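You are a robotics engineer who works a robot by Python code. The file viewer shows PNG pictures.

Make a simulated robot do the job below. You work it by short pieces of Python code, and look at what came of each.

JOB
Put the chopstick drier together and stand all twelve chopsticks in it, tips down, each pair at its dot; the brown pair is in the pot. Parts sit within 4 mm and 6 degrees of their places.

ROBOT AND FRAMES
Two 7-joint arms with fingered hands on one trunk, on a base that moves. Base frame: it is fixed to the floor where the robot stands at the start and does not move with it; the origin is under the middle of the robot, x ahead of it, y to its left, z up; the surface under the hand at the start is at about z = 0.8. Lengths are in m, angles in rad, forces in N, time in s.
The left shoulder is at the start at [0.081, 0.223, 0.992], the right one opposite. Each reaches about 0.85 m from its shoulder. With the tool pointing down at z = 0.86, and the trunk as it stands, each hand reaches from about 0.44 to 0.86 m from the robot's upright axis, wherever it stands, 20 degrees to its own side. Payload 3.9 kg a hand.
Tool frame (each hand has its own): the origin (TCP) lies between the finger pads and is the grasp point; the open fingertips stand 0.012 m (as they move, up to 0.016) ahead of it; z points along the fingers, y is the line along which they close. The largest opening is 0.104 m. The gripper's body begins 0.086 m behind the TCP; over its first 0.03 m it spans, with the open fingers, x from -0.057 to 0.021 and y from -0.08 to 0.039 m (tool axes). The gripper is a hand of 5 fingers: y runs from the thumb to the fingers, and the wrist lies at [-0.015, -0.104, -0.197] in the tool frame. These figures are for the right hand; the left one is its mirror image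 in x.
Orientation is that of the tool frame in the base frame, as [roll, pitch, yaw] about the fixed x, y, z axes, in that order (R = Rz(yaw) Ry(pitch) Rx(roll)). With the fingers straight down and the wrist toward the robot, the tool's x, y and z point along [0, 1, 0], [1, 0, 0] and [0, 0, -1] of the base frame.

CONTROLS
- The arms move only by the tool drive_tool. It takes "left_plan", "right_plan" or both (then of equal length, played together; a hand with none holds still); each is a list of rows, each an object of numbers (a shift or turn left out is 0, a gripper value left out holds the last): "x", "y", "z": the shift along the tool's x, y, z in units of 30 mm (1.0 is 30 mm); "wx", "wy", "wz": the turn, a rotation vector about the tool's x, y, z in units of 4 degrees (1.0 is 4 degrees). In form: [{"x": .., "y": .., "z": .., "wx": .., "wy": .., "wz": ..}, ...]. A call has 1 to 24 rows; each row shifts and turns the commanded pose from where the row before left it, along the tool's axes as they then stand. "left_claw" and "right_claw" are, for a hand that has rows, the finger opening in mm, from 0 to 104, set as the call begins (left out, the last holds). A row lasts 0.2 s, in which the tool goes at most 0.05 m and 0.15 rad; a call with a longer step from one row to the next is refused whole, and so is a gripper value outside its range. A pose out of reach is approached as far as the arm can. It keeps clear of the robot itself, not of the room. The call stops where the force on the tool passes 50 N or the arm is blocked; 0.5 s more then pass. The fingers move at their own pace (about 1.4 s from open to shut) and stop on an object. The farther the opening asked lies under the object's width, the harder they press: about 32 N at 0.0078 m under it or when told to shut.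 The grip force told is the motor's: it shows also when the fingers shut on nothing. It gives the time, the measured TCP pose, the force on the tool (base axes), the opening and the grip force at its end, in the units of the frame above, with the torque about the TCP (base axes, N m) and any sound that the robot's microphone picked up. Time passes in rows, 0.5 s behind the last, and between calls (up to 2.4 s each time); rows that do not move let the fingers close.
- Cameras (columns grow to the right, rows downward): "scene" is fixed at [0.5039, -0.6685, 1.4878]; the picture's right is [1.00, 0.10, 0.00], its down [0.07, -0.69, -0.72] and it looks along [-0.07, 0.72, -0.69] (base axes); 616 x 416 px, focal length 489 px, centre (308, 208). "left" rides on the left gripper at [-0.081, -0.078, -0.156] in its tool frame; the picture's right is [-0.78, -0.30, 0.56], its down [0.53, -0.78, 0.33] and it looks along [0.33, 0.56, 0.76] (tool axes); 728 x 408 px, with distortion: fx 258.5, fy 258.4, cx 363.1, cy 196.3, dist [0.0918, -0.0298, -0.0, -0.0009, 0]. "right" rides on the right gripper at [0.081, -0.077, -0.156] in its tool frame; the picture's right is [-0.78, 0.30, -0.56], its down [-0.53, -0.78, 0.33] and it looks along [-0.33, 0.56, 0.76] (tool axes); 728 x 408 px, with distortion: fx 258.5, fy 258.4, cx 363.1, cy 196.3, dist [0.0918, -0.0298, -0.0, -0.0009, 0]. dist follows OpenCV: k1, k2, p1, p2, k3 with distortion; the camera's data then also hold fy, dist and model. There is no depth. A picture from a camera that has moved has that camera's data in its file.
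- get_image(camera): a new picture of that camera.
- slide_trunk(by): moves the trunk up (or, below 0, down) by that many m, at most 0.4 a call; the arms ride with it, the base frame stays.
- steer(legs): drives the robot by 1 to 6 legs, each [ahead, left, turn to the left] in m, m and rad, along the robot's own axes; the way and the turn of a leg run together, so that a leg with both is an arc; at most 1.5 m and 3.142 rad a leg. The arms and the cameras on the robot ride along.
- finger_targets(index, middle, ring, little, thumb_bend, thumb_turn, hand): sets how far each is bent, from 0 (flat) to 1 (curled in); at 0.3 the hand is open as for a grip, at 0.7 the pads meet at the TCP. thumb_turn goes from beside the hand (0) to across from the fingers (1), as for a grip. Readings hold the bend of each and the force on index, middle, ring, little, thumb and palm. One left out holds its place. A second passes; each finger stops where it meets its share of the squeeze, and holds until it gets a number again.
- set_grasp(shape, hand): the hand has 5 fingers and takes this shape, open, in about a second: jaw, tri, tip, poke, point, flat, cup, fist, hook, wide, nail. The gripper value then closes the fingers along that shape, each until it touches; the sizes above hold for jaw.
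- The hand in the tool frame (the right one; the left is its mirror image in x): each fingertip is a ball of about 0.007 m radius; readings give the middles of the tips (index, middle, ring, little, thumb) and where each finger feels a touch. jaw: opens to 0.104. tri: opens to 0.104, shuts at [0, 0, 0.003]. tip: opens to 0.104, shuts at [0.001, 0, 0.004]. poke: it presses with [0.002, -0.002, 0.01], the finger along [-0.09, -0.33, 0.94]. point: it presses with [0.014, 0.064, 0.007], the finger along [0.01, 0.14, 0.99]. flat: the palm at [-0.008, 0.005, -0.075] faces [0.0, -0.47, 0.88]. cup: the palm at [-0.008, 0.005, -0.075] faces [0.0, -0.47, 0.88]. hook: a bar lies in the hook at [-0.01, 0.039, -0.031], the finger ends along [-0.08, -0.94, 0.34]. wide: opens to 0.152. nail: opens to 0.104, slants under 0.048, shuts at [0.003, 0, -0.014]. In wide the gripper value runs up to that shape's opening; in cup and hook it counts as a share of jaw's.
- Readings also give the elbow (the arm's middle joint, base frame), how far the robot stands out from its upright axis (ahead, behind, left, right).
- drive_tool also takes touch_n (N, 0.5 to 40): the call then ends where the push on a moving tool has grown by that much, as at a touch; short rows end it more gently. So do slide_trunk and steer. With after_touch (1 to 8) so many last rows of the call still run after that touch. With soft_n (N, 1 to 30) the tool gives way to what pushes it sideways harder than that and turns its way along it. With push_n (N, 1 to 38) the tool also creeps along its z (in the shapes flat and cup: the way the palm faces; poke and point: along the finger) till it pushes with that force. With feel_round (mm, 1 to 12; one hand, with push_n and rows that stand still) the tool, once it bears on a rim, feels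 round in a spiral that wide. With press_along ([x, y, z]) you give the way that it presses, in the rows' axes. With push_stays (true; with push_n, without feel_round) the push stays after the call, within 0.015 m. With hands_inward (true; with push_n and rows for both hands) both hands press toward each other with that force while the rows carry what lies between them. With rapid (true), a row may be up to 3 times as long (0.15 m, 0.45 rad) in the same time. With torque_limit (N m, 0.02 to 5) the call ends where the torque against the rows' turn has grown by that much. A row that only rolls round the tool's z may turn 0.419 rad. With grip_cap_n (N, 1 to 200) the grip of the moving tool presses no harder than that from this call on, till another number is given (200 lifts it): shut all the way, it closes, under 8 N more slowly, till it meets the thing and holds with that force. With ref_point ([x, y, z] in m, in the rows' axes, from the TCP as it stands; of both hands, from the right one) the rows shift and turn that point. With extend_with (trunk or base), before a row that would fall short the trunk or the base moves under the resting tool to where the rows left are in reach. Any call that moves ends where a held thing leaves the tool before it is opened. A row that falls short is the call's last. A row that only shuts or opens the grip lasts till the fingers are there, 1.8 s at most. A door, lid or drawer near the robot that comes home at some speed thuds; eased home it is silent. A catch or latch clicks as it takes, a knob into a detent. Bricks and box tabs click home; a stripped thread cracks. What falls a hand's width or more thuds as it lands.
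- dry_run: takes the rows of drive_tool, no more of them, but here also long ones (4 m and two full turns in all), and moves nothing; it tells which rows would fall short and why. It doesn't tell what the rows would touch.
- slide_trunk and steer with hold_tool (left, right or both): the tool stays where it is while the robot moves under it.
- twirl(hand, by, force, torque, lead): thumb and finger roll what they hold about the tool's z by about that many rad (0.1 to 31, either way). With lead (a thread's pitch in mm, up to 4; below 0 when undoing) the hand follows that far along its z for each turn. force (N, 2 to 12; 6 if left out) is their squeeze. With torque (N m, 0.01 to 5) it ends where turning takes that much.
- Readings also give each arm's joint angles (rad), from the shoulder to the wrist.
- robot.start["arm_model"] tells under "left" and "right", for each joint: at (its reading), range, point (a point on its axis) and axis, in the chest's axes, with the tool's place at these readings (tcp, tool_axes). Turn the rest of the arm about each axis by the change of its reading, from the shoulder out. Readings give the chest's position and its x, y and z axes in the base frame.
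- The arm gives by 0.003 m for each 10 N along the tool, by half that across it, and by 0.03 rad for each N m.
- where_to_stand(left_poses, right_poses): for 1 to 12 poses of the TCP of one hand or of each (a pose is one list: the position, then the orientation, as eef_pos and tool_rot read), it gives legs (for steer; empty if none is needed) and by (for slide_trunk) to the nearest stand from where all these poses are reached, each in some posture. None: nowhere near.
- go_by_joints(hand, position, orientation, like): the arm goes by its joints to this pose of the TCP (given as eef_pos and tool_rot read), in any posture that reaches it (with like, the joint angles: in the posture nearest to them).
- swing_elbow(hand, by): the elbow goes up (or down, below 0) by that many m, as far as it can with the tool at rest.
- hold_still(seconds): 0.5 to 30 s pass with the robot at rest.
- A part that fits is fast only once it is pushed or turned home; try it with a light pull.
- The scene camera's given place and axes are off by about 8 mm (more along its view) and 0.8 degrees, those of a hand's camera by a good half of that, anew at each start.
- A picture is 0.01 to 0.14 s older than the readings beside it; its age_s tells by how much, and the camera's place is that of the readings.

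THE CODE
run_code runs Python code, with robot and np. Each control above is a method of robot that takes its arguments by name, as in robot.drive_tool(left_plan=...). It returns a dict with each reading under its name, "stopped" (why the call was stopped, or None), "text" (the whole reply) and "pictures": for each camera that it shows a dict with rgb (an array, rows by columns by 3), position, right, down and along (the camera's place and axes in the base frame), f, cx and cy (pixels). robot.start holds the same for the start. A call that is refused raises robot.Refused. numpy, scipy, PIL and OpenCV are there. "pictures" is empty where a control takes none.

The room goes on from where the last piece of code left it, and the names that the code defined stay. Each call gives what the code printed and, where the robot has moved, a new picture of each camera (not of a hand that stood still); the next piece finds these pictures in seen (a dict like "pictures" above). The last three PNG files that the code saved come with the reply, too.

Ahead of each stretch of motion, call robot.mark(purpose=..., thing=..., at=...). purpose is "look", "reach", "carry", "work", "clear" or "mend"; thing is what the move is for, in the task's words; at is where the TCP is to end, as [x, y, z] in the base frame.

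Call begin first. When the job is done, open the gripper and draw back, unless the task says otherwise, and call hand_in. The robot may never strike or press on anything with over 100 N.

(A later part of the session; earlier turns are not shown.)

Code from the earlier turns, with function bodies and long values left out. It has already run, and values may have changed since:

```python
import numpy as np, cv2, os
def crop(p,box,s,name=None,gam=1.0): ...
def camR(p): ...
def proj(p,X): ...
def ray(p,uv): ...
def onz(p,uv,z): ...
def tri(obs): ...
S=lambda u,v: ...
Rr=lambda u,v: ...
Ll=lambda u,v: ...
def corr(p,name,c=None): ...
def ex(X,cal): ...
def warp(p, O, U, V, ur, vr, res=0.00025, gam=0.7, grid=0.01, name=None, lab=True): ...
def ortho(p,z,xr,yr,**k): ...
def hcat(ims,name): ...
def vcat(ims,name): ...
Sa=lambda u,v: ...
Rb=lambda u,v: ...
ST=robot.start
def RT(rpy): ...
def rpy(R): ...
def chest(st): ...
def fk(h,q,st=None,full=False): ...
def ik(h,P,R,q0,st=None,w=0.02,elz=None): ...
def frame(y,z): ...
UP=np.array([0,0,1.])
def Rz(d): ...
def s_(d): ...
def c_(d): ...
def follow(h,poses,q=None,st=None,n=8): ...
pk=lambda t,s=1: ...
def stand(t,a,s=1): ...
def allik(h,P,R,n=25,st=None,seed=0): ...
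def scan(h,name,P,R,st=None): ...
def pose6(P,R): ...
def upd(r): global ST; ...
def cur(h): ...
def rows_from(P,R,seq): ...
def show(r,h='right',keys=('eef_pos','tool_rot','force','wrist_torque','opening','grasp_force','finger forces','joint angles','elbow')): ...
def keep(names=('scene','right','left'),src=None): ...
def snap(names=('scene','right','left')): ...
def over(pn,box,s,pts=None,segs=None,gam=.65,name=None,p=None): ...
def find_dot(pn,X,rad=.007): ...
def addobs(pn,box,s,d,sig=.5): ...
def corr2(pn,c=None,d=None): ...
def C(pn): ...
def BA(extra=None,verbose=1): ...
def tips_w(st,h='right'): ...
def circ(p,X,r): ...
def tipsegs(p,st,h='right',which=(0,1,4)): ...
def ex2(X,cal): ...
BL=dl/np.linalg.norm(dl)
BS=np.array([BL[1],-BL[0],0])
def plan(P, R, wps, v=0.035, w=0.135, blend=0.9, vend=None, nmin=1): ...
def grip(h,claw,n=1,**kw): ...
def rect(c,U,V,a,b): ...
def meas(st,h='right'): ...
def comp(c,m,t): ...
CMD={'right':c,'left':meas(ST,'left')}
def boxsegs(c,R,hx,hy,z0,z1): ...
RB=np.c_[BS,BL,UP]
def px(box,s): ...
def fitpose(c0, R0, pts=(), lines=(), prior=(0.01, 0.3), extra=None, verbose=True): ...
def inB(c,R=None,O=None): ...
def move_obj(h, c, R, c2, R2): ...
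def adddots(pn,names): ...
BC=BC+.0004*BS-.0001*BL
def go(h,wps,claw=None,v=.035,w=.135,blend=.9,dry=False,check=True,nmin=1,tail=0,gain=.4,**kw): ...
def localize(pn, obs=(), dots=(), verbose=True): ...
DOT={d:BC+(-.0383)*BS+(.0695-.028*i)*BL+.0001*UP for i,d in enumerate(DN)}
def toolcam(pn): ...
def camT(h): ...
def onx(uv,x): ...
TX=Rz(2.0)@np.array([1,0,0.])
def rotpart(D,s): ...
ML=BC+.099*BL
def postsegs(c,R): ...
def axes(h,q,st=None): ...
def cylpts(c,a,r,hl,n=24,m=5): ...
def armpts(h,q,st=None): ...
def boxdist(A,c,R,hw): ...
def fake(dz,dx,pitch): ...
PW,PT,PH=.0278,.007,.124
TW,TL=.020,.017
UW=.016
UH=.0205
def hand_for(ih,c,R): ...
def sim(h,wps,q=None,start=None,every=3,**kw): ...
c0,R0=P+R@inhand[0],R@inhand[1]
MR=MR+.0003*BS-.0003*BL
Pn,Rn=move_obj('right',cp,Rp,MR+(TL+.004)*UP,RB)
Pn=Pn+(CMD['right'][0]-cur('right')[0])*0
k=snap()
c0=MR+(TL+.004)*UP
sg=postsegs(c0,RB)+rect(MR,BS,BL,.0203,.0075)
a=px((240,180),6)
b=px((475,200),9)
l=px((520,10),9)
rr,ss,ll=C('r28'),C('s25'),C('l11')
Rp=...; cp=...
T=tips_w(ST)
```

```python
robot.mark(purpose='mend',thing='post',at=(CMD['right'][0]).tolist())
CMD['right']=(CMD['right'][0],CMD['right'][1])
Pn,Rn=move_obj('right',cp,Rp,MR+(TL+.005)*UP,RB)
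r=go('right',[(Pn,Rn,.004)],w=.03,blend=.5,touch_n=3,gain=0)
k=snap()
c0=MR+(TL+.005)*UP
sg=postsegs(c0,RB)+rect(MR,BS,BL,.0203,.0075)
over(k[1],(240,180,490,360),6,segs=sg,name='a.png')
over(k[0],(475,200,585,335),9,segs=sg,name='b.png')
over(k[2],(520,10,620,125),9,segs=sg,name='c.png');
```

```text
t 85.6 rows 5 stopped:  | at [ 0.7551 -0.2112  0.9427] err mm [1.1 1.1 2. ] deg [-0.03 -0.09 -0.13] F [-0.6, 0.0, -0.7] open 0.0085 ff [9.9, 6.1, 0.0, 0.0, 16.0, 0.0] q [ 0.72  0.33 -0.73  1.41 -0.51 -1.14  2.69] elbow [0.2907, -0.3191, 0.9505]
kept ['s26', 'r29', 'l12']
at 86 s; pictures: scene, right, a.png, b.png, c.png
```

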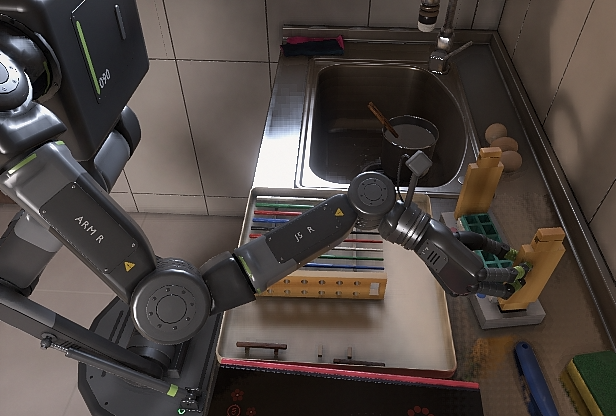

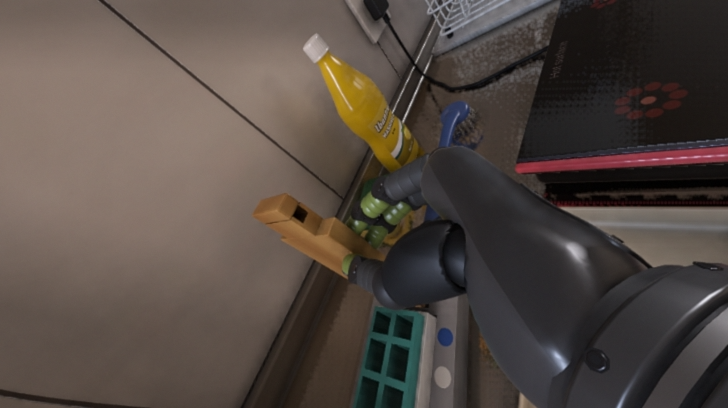

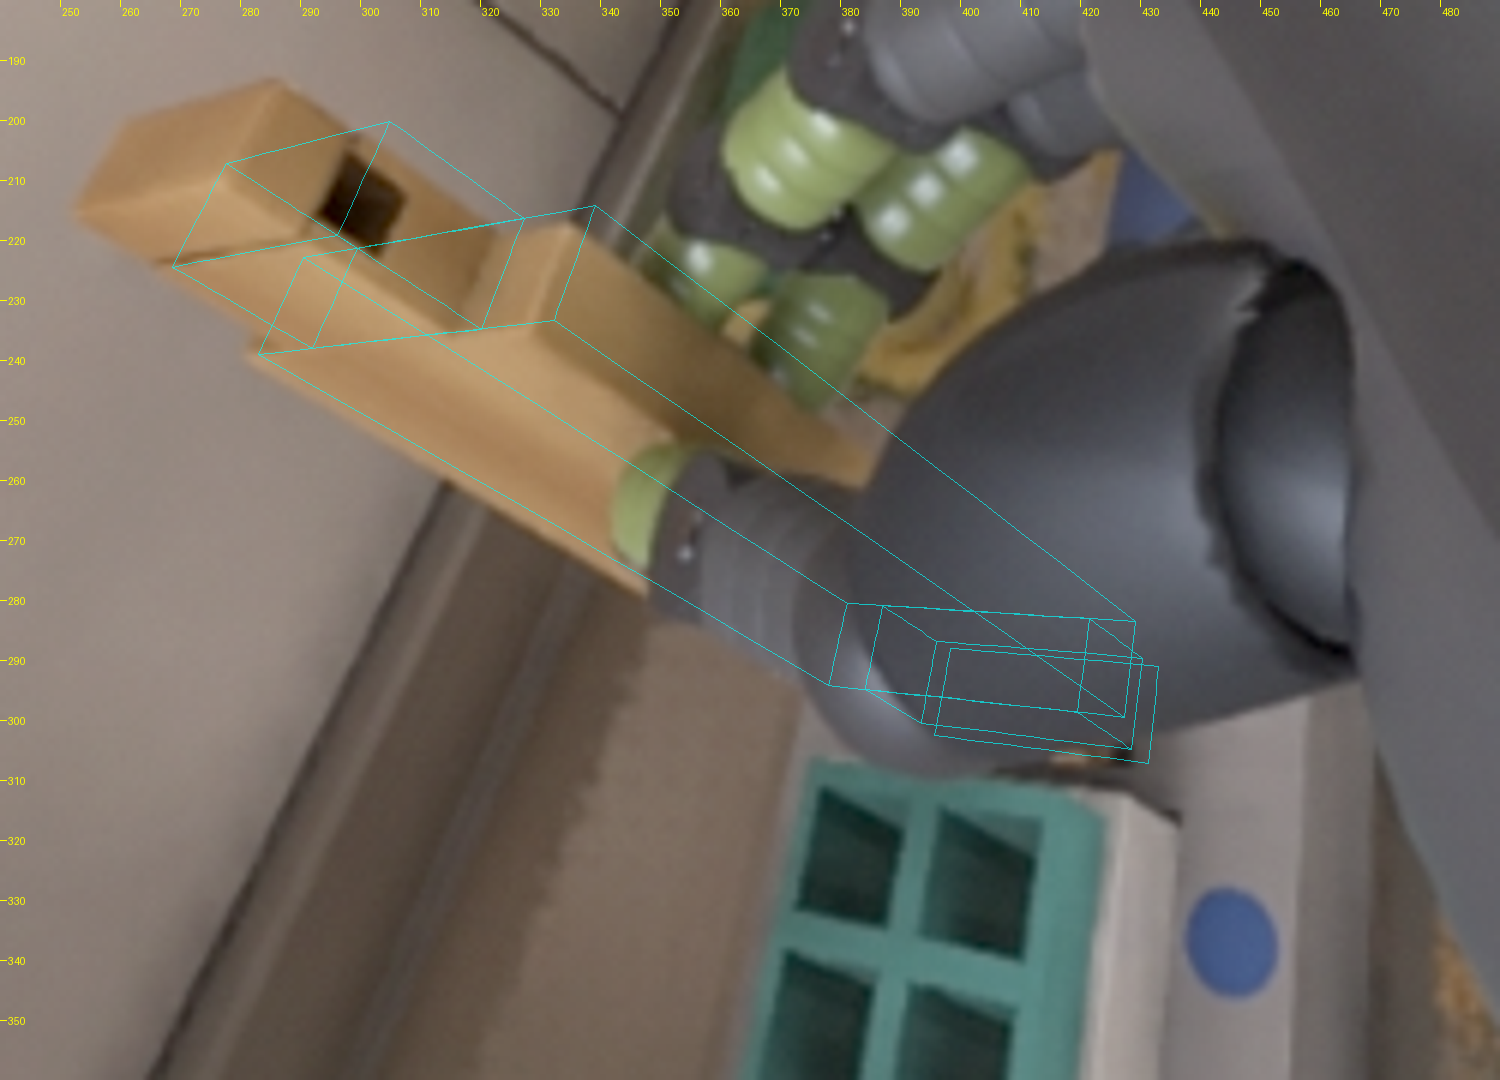

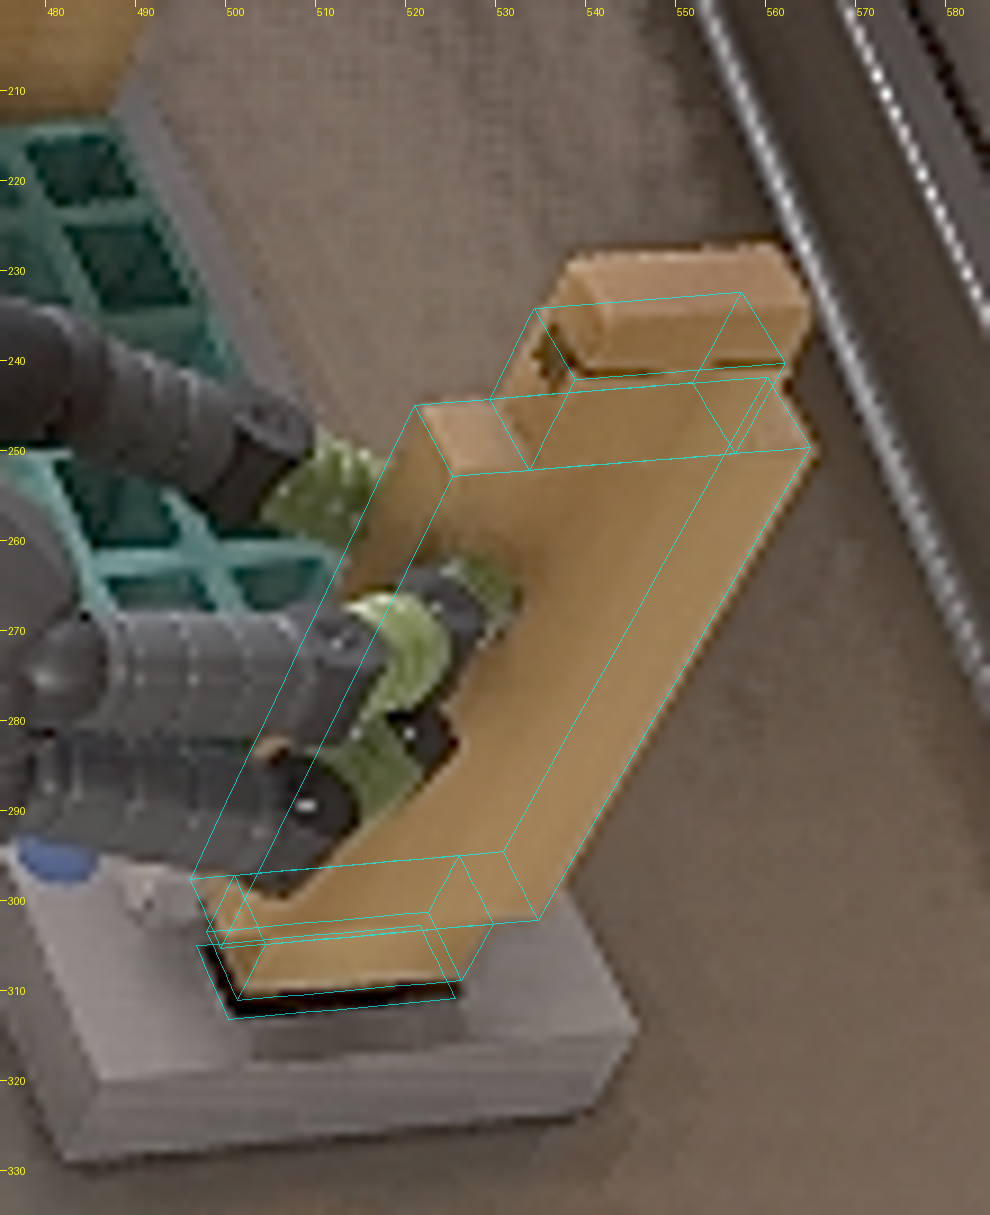

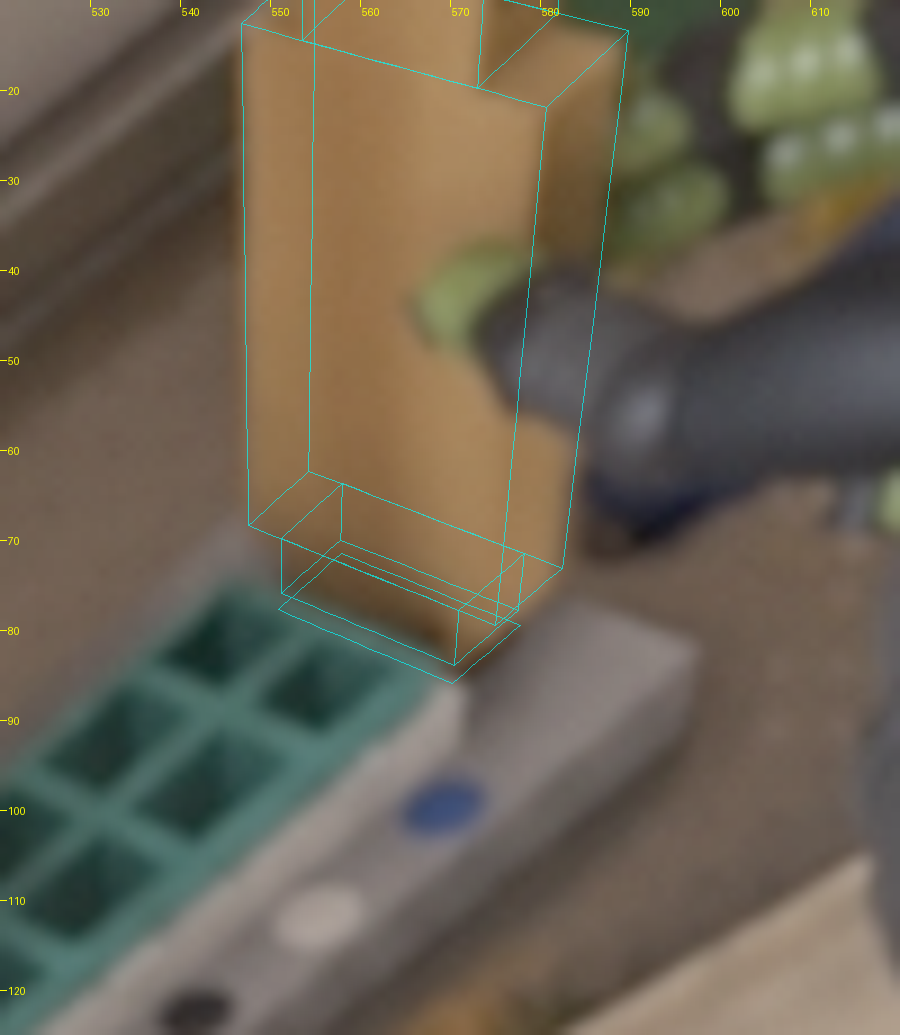

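```python
localize('r29',dots=['dblue','dwhite'])
localize('l12',obs=[(DOT['dblue'],l(443,808),.4),(DOT['dwhite'],l(320,915),.4),(DOT['dblack'],l(197,1013),.5)])
rr,ss,ll=C('r29'),C('s26'),C('l12')
cp,Rp=fitpose(c0,RB,pts=[(rr,(-PW,PT,PH),a(533,330),.7),(rr,(-PW,-PT,PH),a(569,219),.7),(rr,(PW,PT,PH),a(241,357),.7),(rr,(-UW,PT,PH),a(455,332),.7),(rr,(UW,PT,PH+UH),a(152,265),.7),(rr,(-UW,PT,PH+UH),a(312,229),.7),
  (ss,(-PW,PT,PH),b(418,402),.5),(ss,(-PW,-PT,PH),b(456,474),.5),(ss,(PW,-PT,PH),b(818,450),.5),(ss,(PW,-PT,0),b(541,921),.5),(ss,(TW,-PT,-TL),b(464,979),.4),(ss,(-TW,-PT,-TL),b(243,996),.4),
  (ll,(PW,PT,0),l(246,524),1)],
  lines=[(rr,(PW,PT,PH),(PW,PT,0),a(645,596),.5),(rr,(-PW,-PT,PH),(-PW,-PT,0),a(878,450),.7),(ll,(PW,PT,PH),(PW,PT,0),l(237,100),.7),(ll,(-PW,-PT,PH),(-PW,-PT,0),l(576,500),.7)])
print(inB(cp,Rp,MR),'tenon end',inB(cp+Rp@[0,0,-TL],None,MR))
for uv in ((231,1019),(461,1000)): print(inB(onz(ss,b(*uv),BC[2]),None,MR))
```

```text
r29 2 pose fix [-0.3  0.4 -0.2 -1.7 -1.4 -0.7] res 2.9
l12 3 pose fix [-0.4 -1.3  0.6  0.6 -0.   0.3] res 0.6
res [-0.9 -0.4  0.5 -1.  -0.3 -0.3  0.3  0.4 -0.1  0.4  0.1  1.9  0.2  0.2  0.1  0.2 -0.1  0.   0.2 -0.3  0.2 -0.2 -0.3 -0.1  0.2  0.7  0.6  0.2  0.6 -0.5] 
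sd mm [0.35 0.37 0.29] deg [0.19 0.19 0.42]
(array([ 0.9,  0.6, 22.1]), array([ 0.45, -0.1 , -0.76])) tenon end [1.  0.8 5.1]
[-19.9  -7.5   0. ]
[21.1 -7.8  0. ]
at 86 s; pictures: none, as the robot has not moved
```

```python
MR=MR+.0005*BS
robot.mark(purpose='carry',thing='post',at=(CMD['right'][0]-.022*UP).tolist())
Pn,Rn=move_obj('right',cp,Rp,MR+(TL+.003)*UP,RB)
z0=cur('right')[0][2]
r=go('right',[(Pn,Rn,.002),(Pn-.023*UP,Rn,.003)],w=.02,blend=.3,touch_n=3.5)
print(r['right_touch'],'sunk',z0-cur('right')[0][2])
k=snap(('scene','right'))
hcat([over(k[1],(240,180,490,360),4),over(k[0],(475,200,585,335),5.4,segs=postsegs(MR,RB))],'a.png')
```

```text
t 88.3 rows 10 stopped: stopped in row 10 (right hand): the force on the tool changed by as much as was asked; the commanded pose now  | at [ 0.7539 -0.2125  0.9195] err mm [0.1 0.1 3.9] deg [-0.14 -0.21 -0.07] F [0.0, -0.1, 1.2] open 0.008 ff [10.3, 6.0, 0.0, 0.1, 16.2, 0.0] q [ 0.7   0.33 -0.73  1.37 -0.55 -1.09  2.72] elbow [0.2826, -0.3177, 0.9414]
[[0.0096, 0.0048, 0.004], [-0.0083, 0.006, 0.004], None, None, [0.0014, -0.009, 0.0028]] sunk 0.0232
kept ['s27', 'r30']
at 88 s; pictures: scene, right, a.png
```

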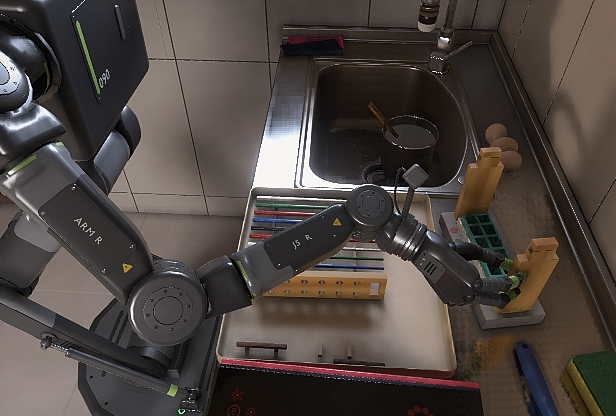

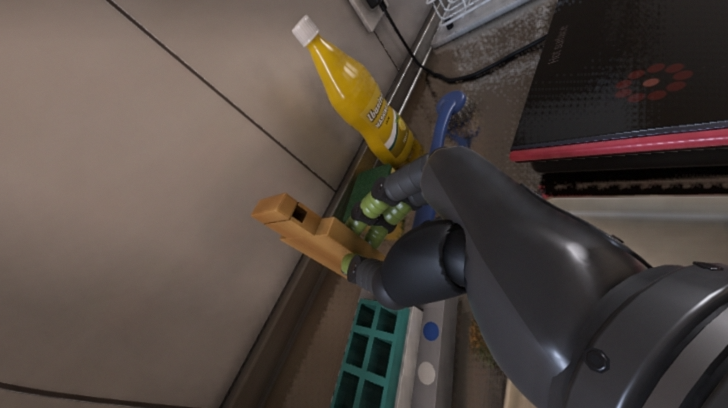

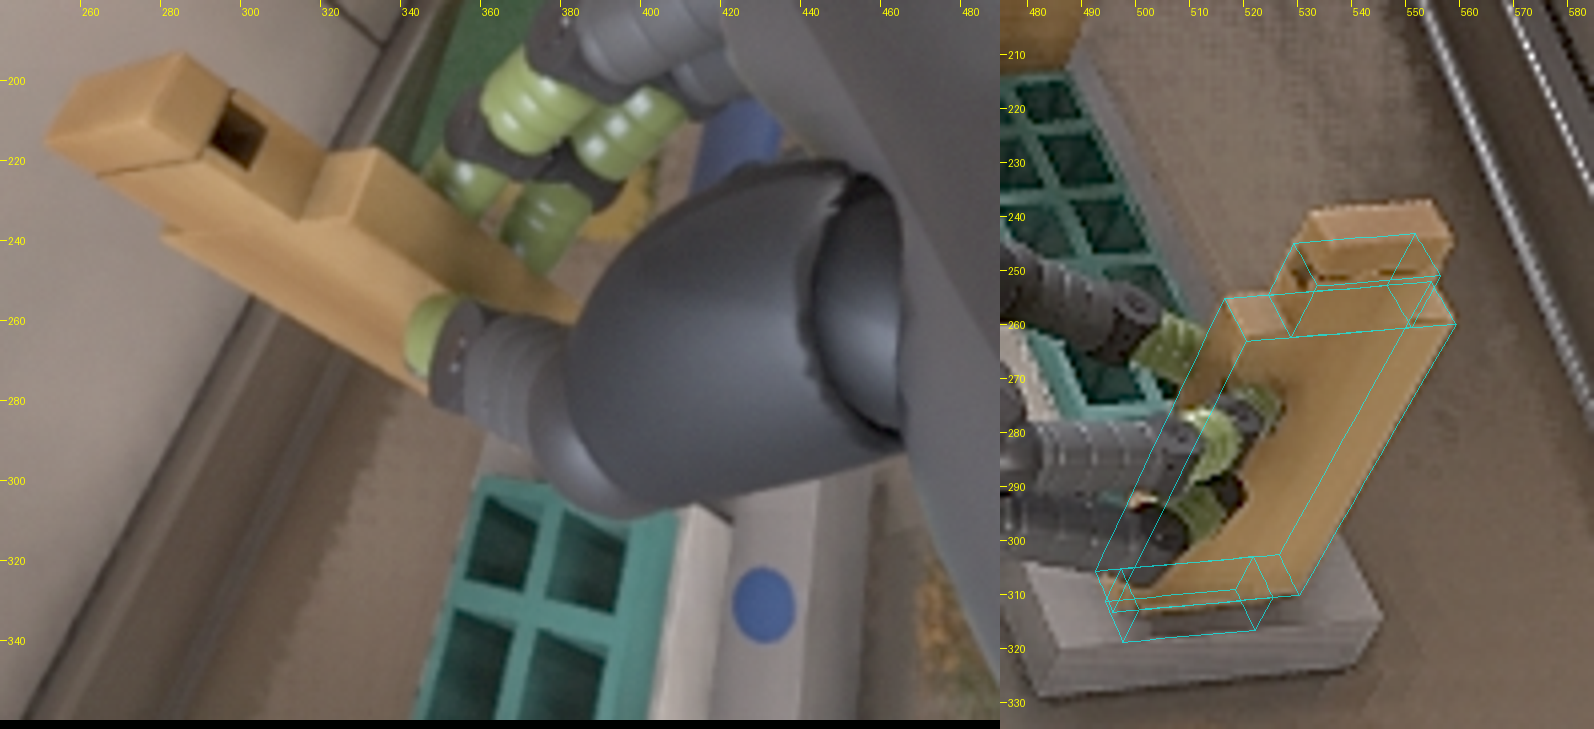

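```python
ss=C('s26')
vcat([ortho(C('s26'),.862,(.33,.60),(-.25,-.17),res=.0002),ortho(C('s24'),.862,(.33,.60),(-.25,-.17),res=.0002),ortho(C('r26'),.862,(.33,.60),(-.25,-.17),res=.0002)],'a.png')
PXd=Rz(3.6)@np.array([1,0,0.]); PYd=np.cross(UP,PXd)
Gp=np.array([.4655,-.1945,.838]); Rpl=frame(PYd,-UP)
P,R=CMD['right']
Rmid=frame(Rz(10)@TX,-UP+.5*TX)
wpsA=[(P-.03*BS+.022*UP,R,.018),(np.array([.60,-.20,1.01]),Rmid),(Gp+.10*UP+.02*TX,Rz(-15)@Rpl),(Gp+.045*UP,Rpl,.02)]
q=sim('right',wpsA+[(Gp,Rpl)],w=.18,every=4)
Rfin=frame(-UP,BS); Pfin=BC-.004*BS+.13*UP
wpsB=[(Gp+.08*UP,Rpl),(np.array([.62,-.15,1.03]),rotpart(Rfin@Rpl.T,.6)@Rpl),(Pfin+.05*UP,Rfin),(Pfin,Rfin)]
q=sim('right',wpsB,q=q,start=(Gp,Rpl),every=3)
```

```text
0 [ 0.69  0.34 -0.73  1.39 -0.54 -1.1   2.71] el [ 0.28 -0.32  0.94] wr [ 0.54 -0.16  0.97] err 0.000
4 [ 0.67  0.57 -0.81  1.72 -0.38 -1.13  2.37] el [ 0.26 -0.39  0.96] wr [ 0.48 -0.19  1.01] err 0.000
8 [ 0.85  0.87 -1.    1.97 -0.04 -1.03  1.77] el [ 0.25 -0.46  1.04] wr [ 0.44 -0.23  1.06] err 0.000
12 [ 1.16  1.02 -1.19  2.1   0.45 -1.    1.03] el [ 0.25 -0.49  1.11] wr [ 0.42 -0.25  1.14] err 0.000
16 [ 1.28  1.14 -1.3   2.    1.38 -0.77 -0.06] el [ 0.23 -0.51  1.14] wr [ 0.44 -0.3   1.14] err 0.000
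20 [ 1.23  1.04 -1.3   1.83  1.83 -1.09 -0.81] el [ 0.25 -0.5   1.12] wr [ 0.48 -0.3   1.12] err 0.000
24 [ 1.09  0.98 -1.35  1.73  1.83 -1.05 -1.09] el [ 0.25 -0.48  1.09] wr [ 0.49 -0.3   1.04] err 0.000
rows 25 max step 0.31 {'plate': np.float64(0.054), 'tray': np.float64(0.066), 'stove': np.float64(0.041)}
0 [ 1.11  0.99 -1.34  1.74  1.84 -1.06 -1.08] el [ 0.25 -0.49  1.09] wr [ 0.49 -0.3   1.05] err 0.000
3 [ 1.27  0.98 -1.3   1.81  1.84 -1.21 -1.  ] el [ 0.27 -0.48  1.12] wr [ 0.49 -0.28  1.13] err 0.000
6 [ 1.41  0.85 -1.33  1.8   1.64 -1.31 -1.11] el [ 0.31 -0.46  1.14] wr [ 0.5  -0.23  1.18] err 0.000
9 [ 1.52  0.75 -1.38  1.78  1.46 -1.37 -1.29] el [ 0.33 -0.43  1.16] wr [ 0.5  -0.18  1.21] err 0.000
12 [ 1.59  0.67 -1.44  1.76  1.26 -1.35 -1.51] el [ 0.35 -0.41  1.18] wr [ 0.5  -0.15  1.22] err 0.000
15 [ 1.57  0.6  -1.54  1.68  1.   -1.19 -1.74] el [ 0.36 -0.39  1.17] wr [ 0.52 -0.13  1.18] err 0.000
18 [ 1.53  0.54 -1.64  1.53  0.75 -0.94 -1.96] el [ 0.37 -0.37  1.16] wr [ 0.55 -0.13  1.13] err 0.000
21 [ 1.43  0.5  -1.68  1.43  0.58 -0.8  -1.95] el [ 0.37 -0.36  1.13] wr [ 0.56 -0.13  1.06] err 0.000
rows 22 max step 0.09 {'plate': np.float64(0.151), 'tray': np.float64(0.163), 'stove': np.float64(0.129)}
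at 88 s; pictures: a.png
```

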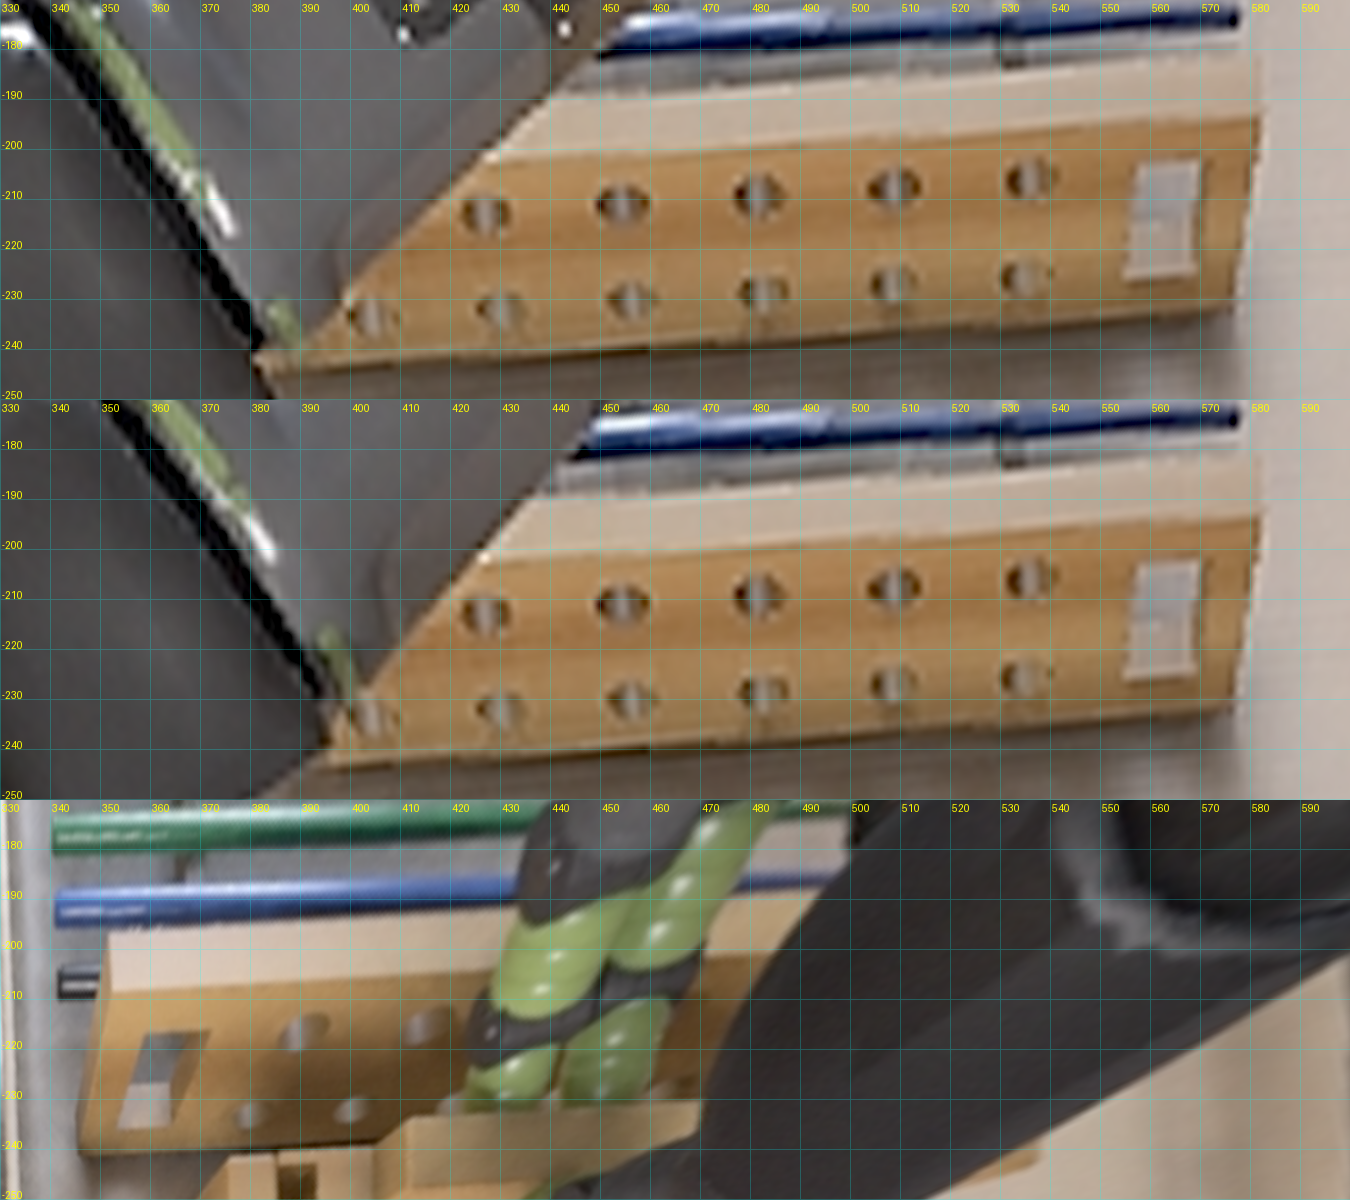

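```python
PXd=Rz(3.35)@np.array([1,0,0.]); PYd=np.cross(UP,PXd)
Gp=np.array([.467,-.194,.838]); Rpl=frame(PYd,-UP)
P,R=CMD['right']
robot.mark(purpose='clear',thing='post',at=(P-.03*BS+.022*UP).tolist())
r=grip('right',28)
wpsA=[(P-.03*BS+.022*UP,R,.018),(np.array([.60,-.20,1.01]),Rmid),(Gp+.10*UP+.02*TX,Rz(-15)@Rpl),(Gp+.048*UP,Rpl,.02)]
robot.mark(purpose='reach',thing='top plate',at=Gp.tolist())
print(len(plan(P,R,wpsA,w=.175)))
r=go('right',wpsA,w=.175,rapid=True)
k=snap()
ortho(C(k[1]),.862,(.33,.60),(-.25,-.17),res=.0002,name='a.png');
```

```text
t 90.0 stopped: None open 0.0275 grip 0.0 ff [0.1, 0.0, 0.0, 0.0, 0.1, 0.0] F [0.3, 0.1, -0.5] 
  tips [[0.0091, 0.0214, 0.0036], [-0.0092, 0.0214, 0.0037], [-0.0001, -0.0218, 0.0026]] {}
24
t 95.2 rows 24 stopped:  | at [ 0.4667 -0.1949  0.8866] err mm [-0.3 -0.9  0.6] deg [0.25 0.3  0.24] F [-0.1, -0.6, -0.7] open 0.0275 ff [0.0, 0.0, 0.0, 0.0, 0.0, 0.0] q [ 1.23  1.02 -1.38  1.78  1.9  -1.1  -1.03] elbow [0.2561, -0.4908, 1.1189]
kept ['s28', 'r31', 'l13']
at 95 s; pictures: scene, right, a.png
```

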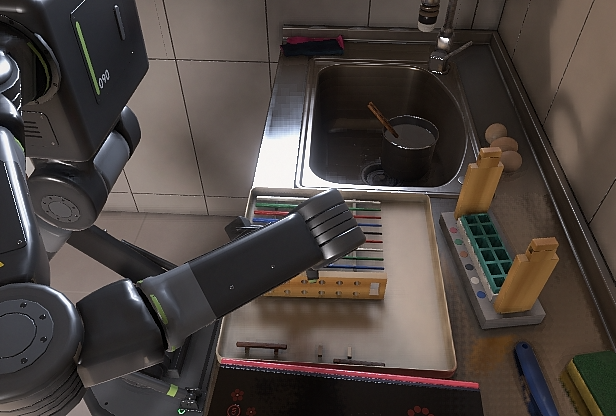

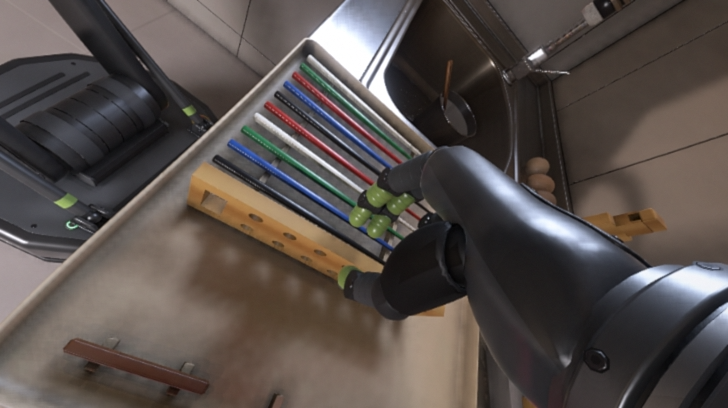

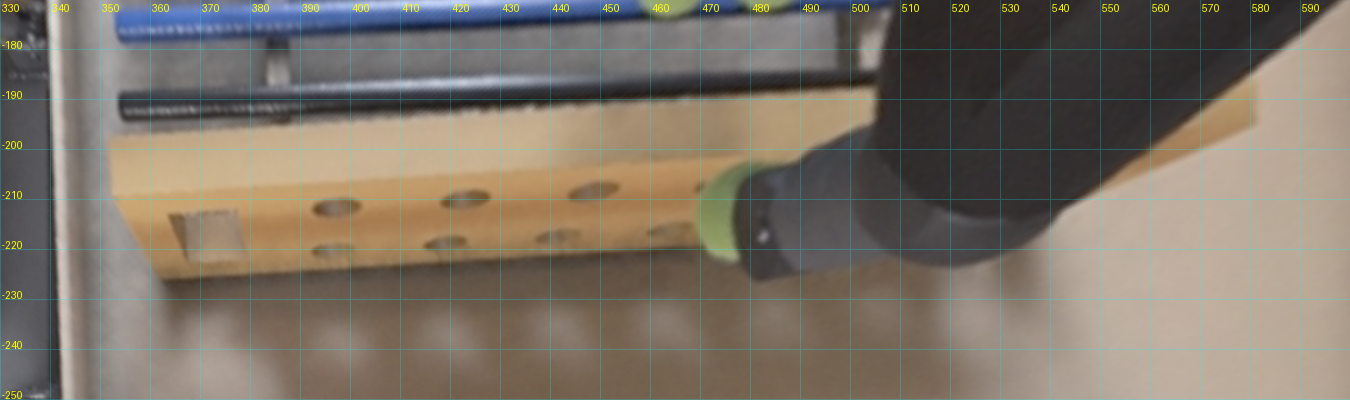

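```python
Rpl=Rz(.3)@Rpl; Gp=np.array([.467,-.1952,.839])
r=go('right',[(Gp,Rpl)],v=.008,blend=.5,touch_n=3)
if not r['stopped']:
    r=grip('right',0,grip_cap_n=20,n=2)
k=snap(('scene','right'))
```

```text
t 97.8 rows 7 stopped:  | at [ 0.4676 -0.1961  0.838 ] err mm [ 0.6 -0.9 -1. ] deg [-0.13 -0.24 -0.29] F [-0.1, -0.6, -0.2] open 0.0275 ff [0.0, 0.1, 0.1, 0.1, 0.1, 0.1] q [ 1.14  0.99 -1.4   1.74  1.85 -1.02 -1.09] elbow [0.2583, -0.4872, 1.0937]
t 99.7 stopped: None open 0.0083 grip 19.8 ff [9.1, 9.1, 0.0, 0.1, 18.3, 0.0] F [0.9, 0.4, 0.7] 
  tips [[0.0081, 0.0111, 0.0039], [-0.0101, 0.0112, 0.0029], [-0.0004, -0.0092, 0.0031]] {'right_touch': [[0.0084, 0.0076, 0.0041], [-0.0092, 0.0059, 0.0025], None, None, [-0.0003, -0.0052, 0.0033]]}
kept ['s29', 'r32']
at 100 s; pictures: scene, right
```

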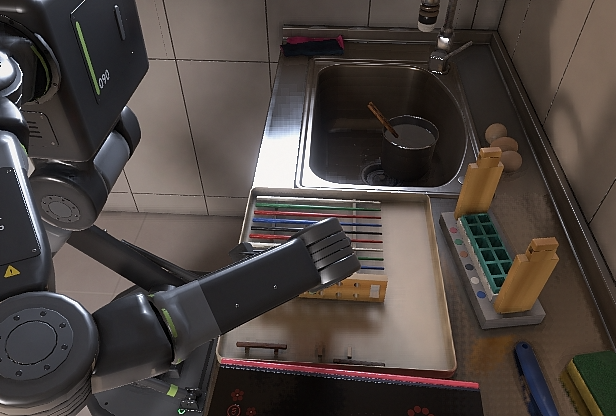

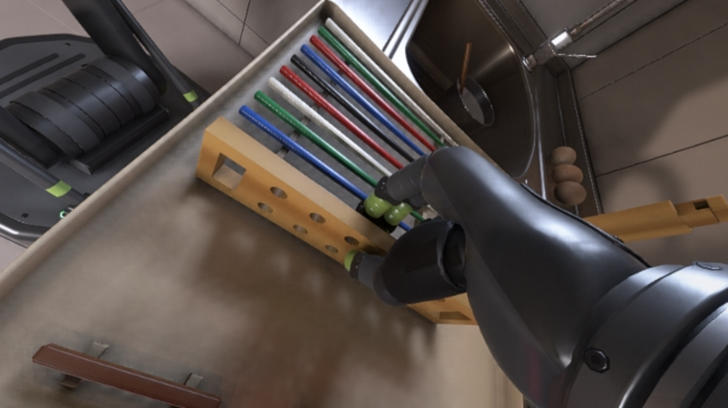

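```python
LW,LL,LT=.028,.115,.006   # plate half sizes: wide, long, thick
P,R=CMD['right']
Ppl=BC-.0045*BS; Ppl[2]=1.005
wpsB=[(P+.085*UP,R,.025),(np.array([.62,-.15,1.045]),rotpart(Rfin@R.T,.7)@R),(Ppl+.012*UP,Rfin),(Ppl,Rfin,.01)]
corn=np.array([[sx*LL,sy*LT,.0045+sz*LW] for sx in np.linspace(-1,1,9) for sy in(-1,1) for sz in(-1,1)])
postL=(ML+.078*UP,RB,np.array([.028,.007,.078])); postR=(MR+.078*UP,RB,np.array([.028,.007,.078]))
for Pi,Ri in plan(P,R,wpsB,w=.145):
    A=Pi+corn@Ri.T; print(Pi.round(3),'zmin %.3f'%A[:,2].min(),'posts %.3f'%min(boxdist(A,*postL),boxdist(A,*postR)))
go('right',wpsB,w=.145,dry=True)
```

```text
[ 0.467 -0.196  0.846] zmin 0.813 posts 0.168
[ 0.467 -0.196  0.867] zmin 0.834 posts 0.168
[ 0.467 -0.196  0.891] zmin 0.858 posts 0.168
[ 0.468 -0.195  0.914] zmin 0.880 posts 0.167
[ 0.477 -0.193  0.93 ] zmin 0.891 posts 0.158
[ 0.49  -0.189  0.942] zmin 0.894 posts 0.146
[ 0.504 -0.185  0.953] zmin 0.898 posts 0.136
[ 0.518 -0.18   0.964] zmin 0.903 posts 0.130
[ 0.532 -0.176  0.975] zmin 0.910 posts 0.124
[ 0.546 -0.172  0.986] zmin 0.919 posts 0.108
[ 0.56  -0.168  0.998] zmin 0.929 posts 0.096
[ 0.574 -0.164  1.009] zmin 0.941 posts 0.088
[ 0.588 -0.159  1.02 ] zmin 0.955 posts 0.084
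[ 0.602 -0.155  1.031] zmin 0.971 posts 0.084
[ 0.618 -0.151  1.04 ] zmin 0.986 posts 0.084
[ 0.642 -0.143  1.04 ] zmin 0.993 posts 0.074
[ 0.67  -0.135  1.034] zmin 0.997 posts 0.060
[ 0.699 -0.126  1.028] zmin 1.001 posts 0.027
[ 0.728 -0.117  1.022] zmin 1.006 posts 0.022
[ 0.749 -0.111  1.016] zmin 1.007 posts 0.023
[ 0.754 -0.109  1.008] zmin 1.002 posts 0.018
[ 0.754 -0.109  1.005] zmin 0.999 posts 0.015
DRY 22 rows: every row is in reach
at 100 s; pictures: scene
```

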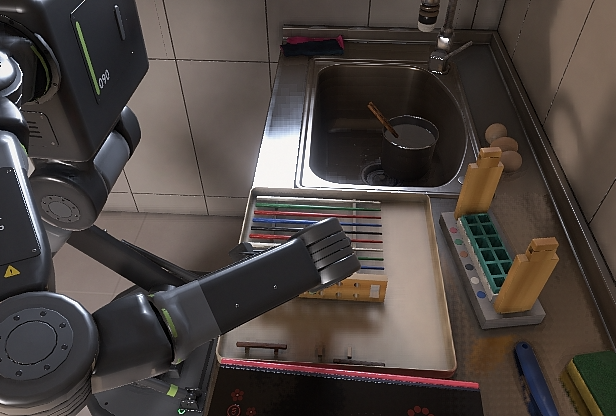

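```python
wpsB[-1]=(Ppl+.003*UP,Rfin,.01); wpsB[-2]=(Ppl+.016*UP,Rfin)
robot.mark(purpose='carry',thing='top plate',at=(Ppl-.046*UP).tolist())
r=go('right',wpsB,w=.145); print(r['right_touch'])
k=snap()
P,R=cur('right'); c0=P+.0045*BS
def platesegs(c,R):
    s=boxsegs(c,R,LW,LL,-LT,LT)
    for sg_ in (-1,1): s+=rect(c+R@[0,sg_*.099,LT],R[:,0],R[:,1],.0168,.0075)
    return s
def topsegs(M): return boxsegs(M,RB,UW,PT,PH,PH+.032)
sg=platesegs(c0,RB)+topsegs(ML)+topsegs(MR)
over(k[1],(150,90,520,370),4,segs=sg,name='a.png')
over(k[0],(460,110,590,290),7,segs=sg,name='b.png')
over(k[2],(420,0,620,160),7,segs=sg,name='c.png');
```

```text
t 104.5 rows 22 stopped:  | at [ 0.7551 -0.1078  1.0072] err mm [ 0.8  1.6 -0.8] deg [-0.    0.01  0.13] F [-0.7, 0.5, -0.5] open 0.0077 ff [9.0, 10.4, 0.0, 0.0, 18.5, 0.0] q [ 1.53  0.52 -1.67  1.49  0.68 -0.86 -1.99] elbow [0.3708, -0.3694, 1.157]
[[0.0082, 0.0077, 0.0047], [-0.0097, 0.0072, 0.0035], None, None, [-0.0011, -0.0048, 0.0021]]
kept ['s30', 'r33', 'l14']
at 104 s; pictures: scene, right, a.png, b.png, c.png
```

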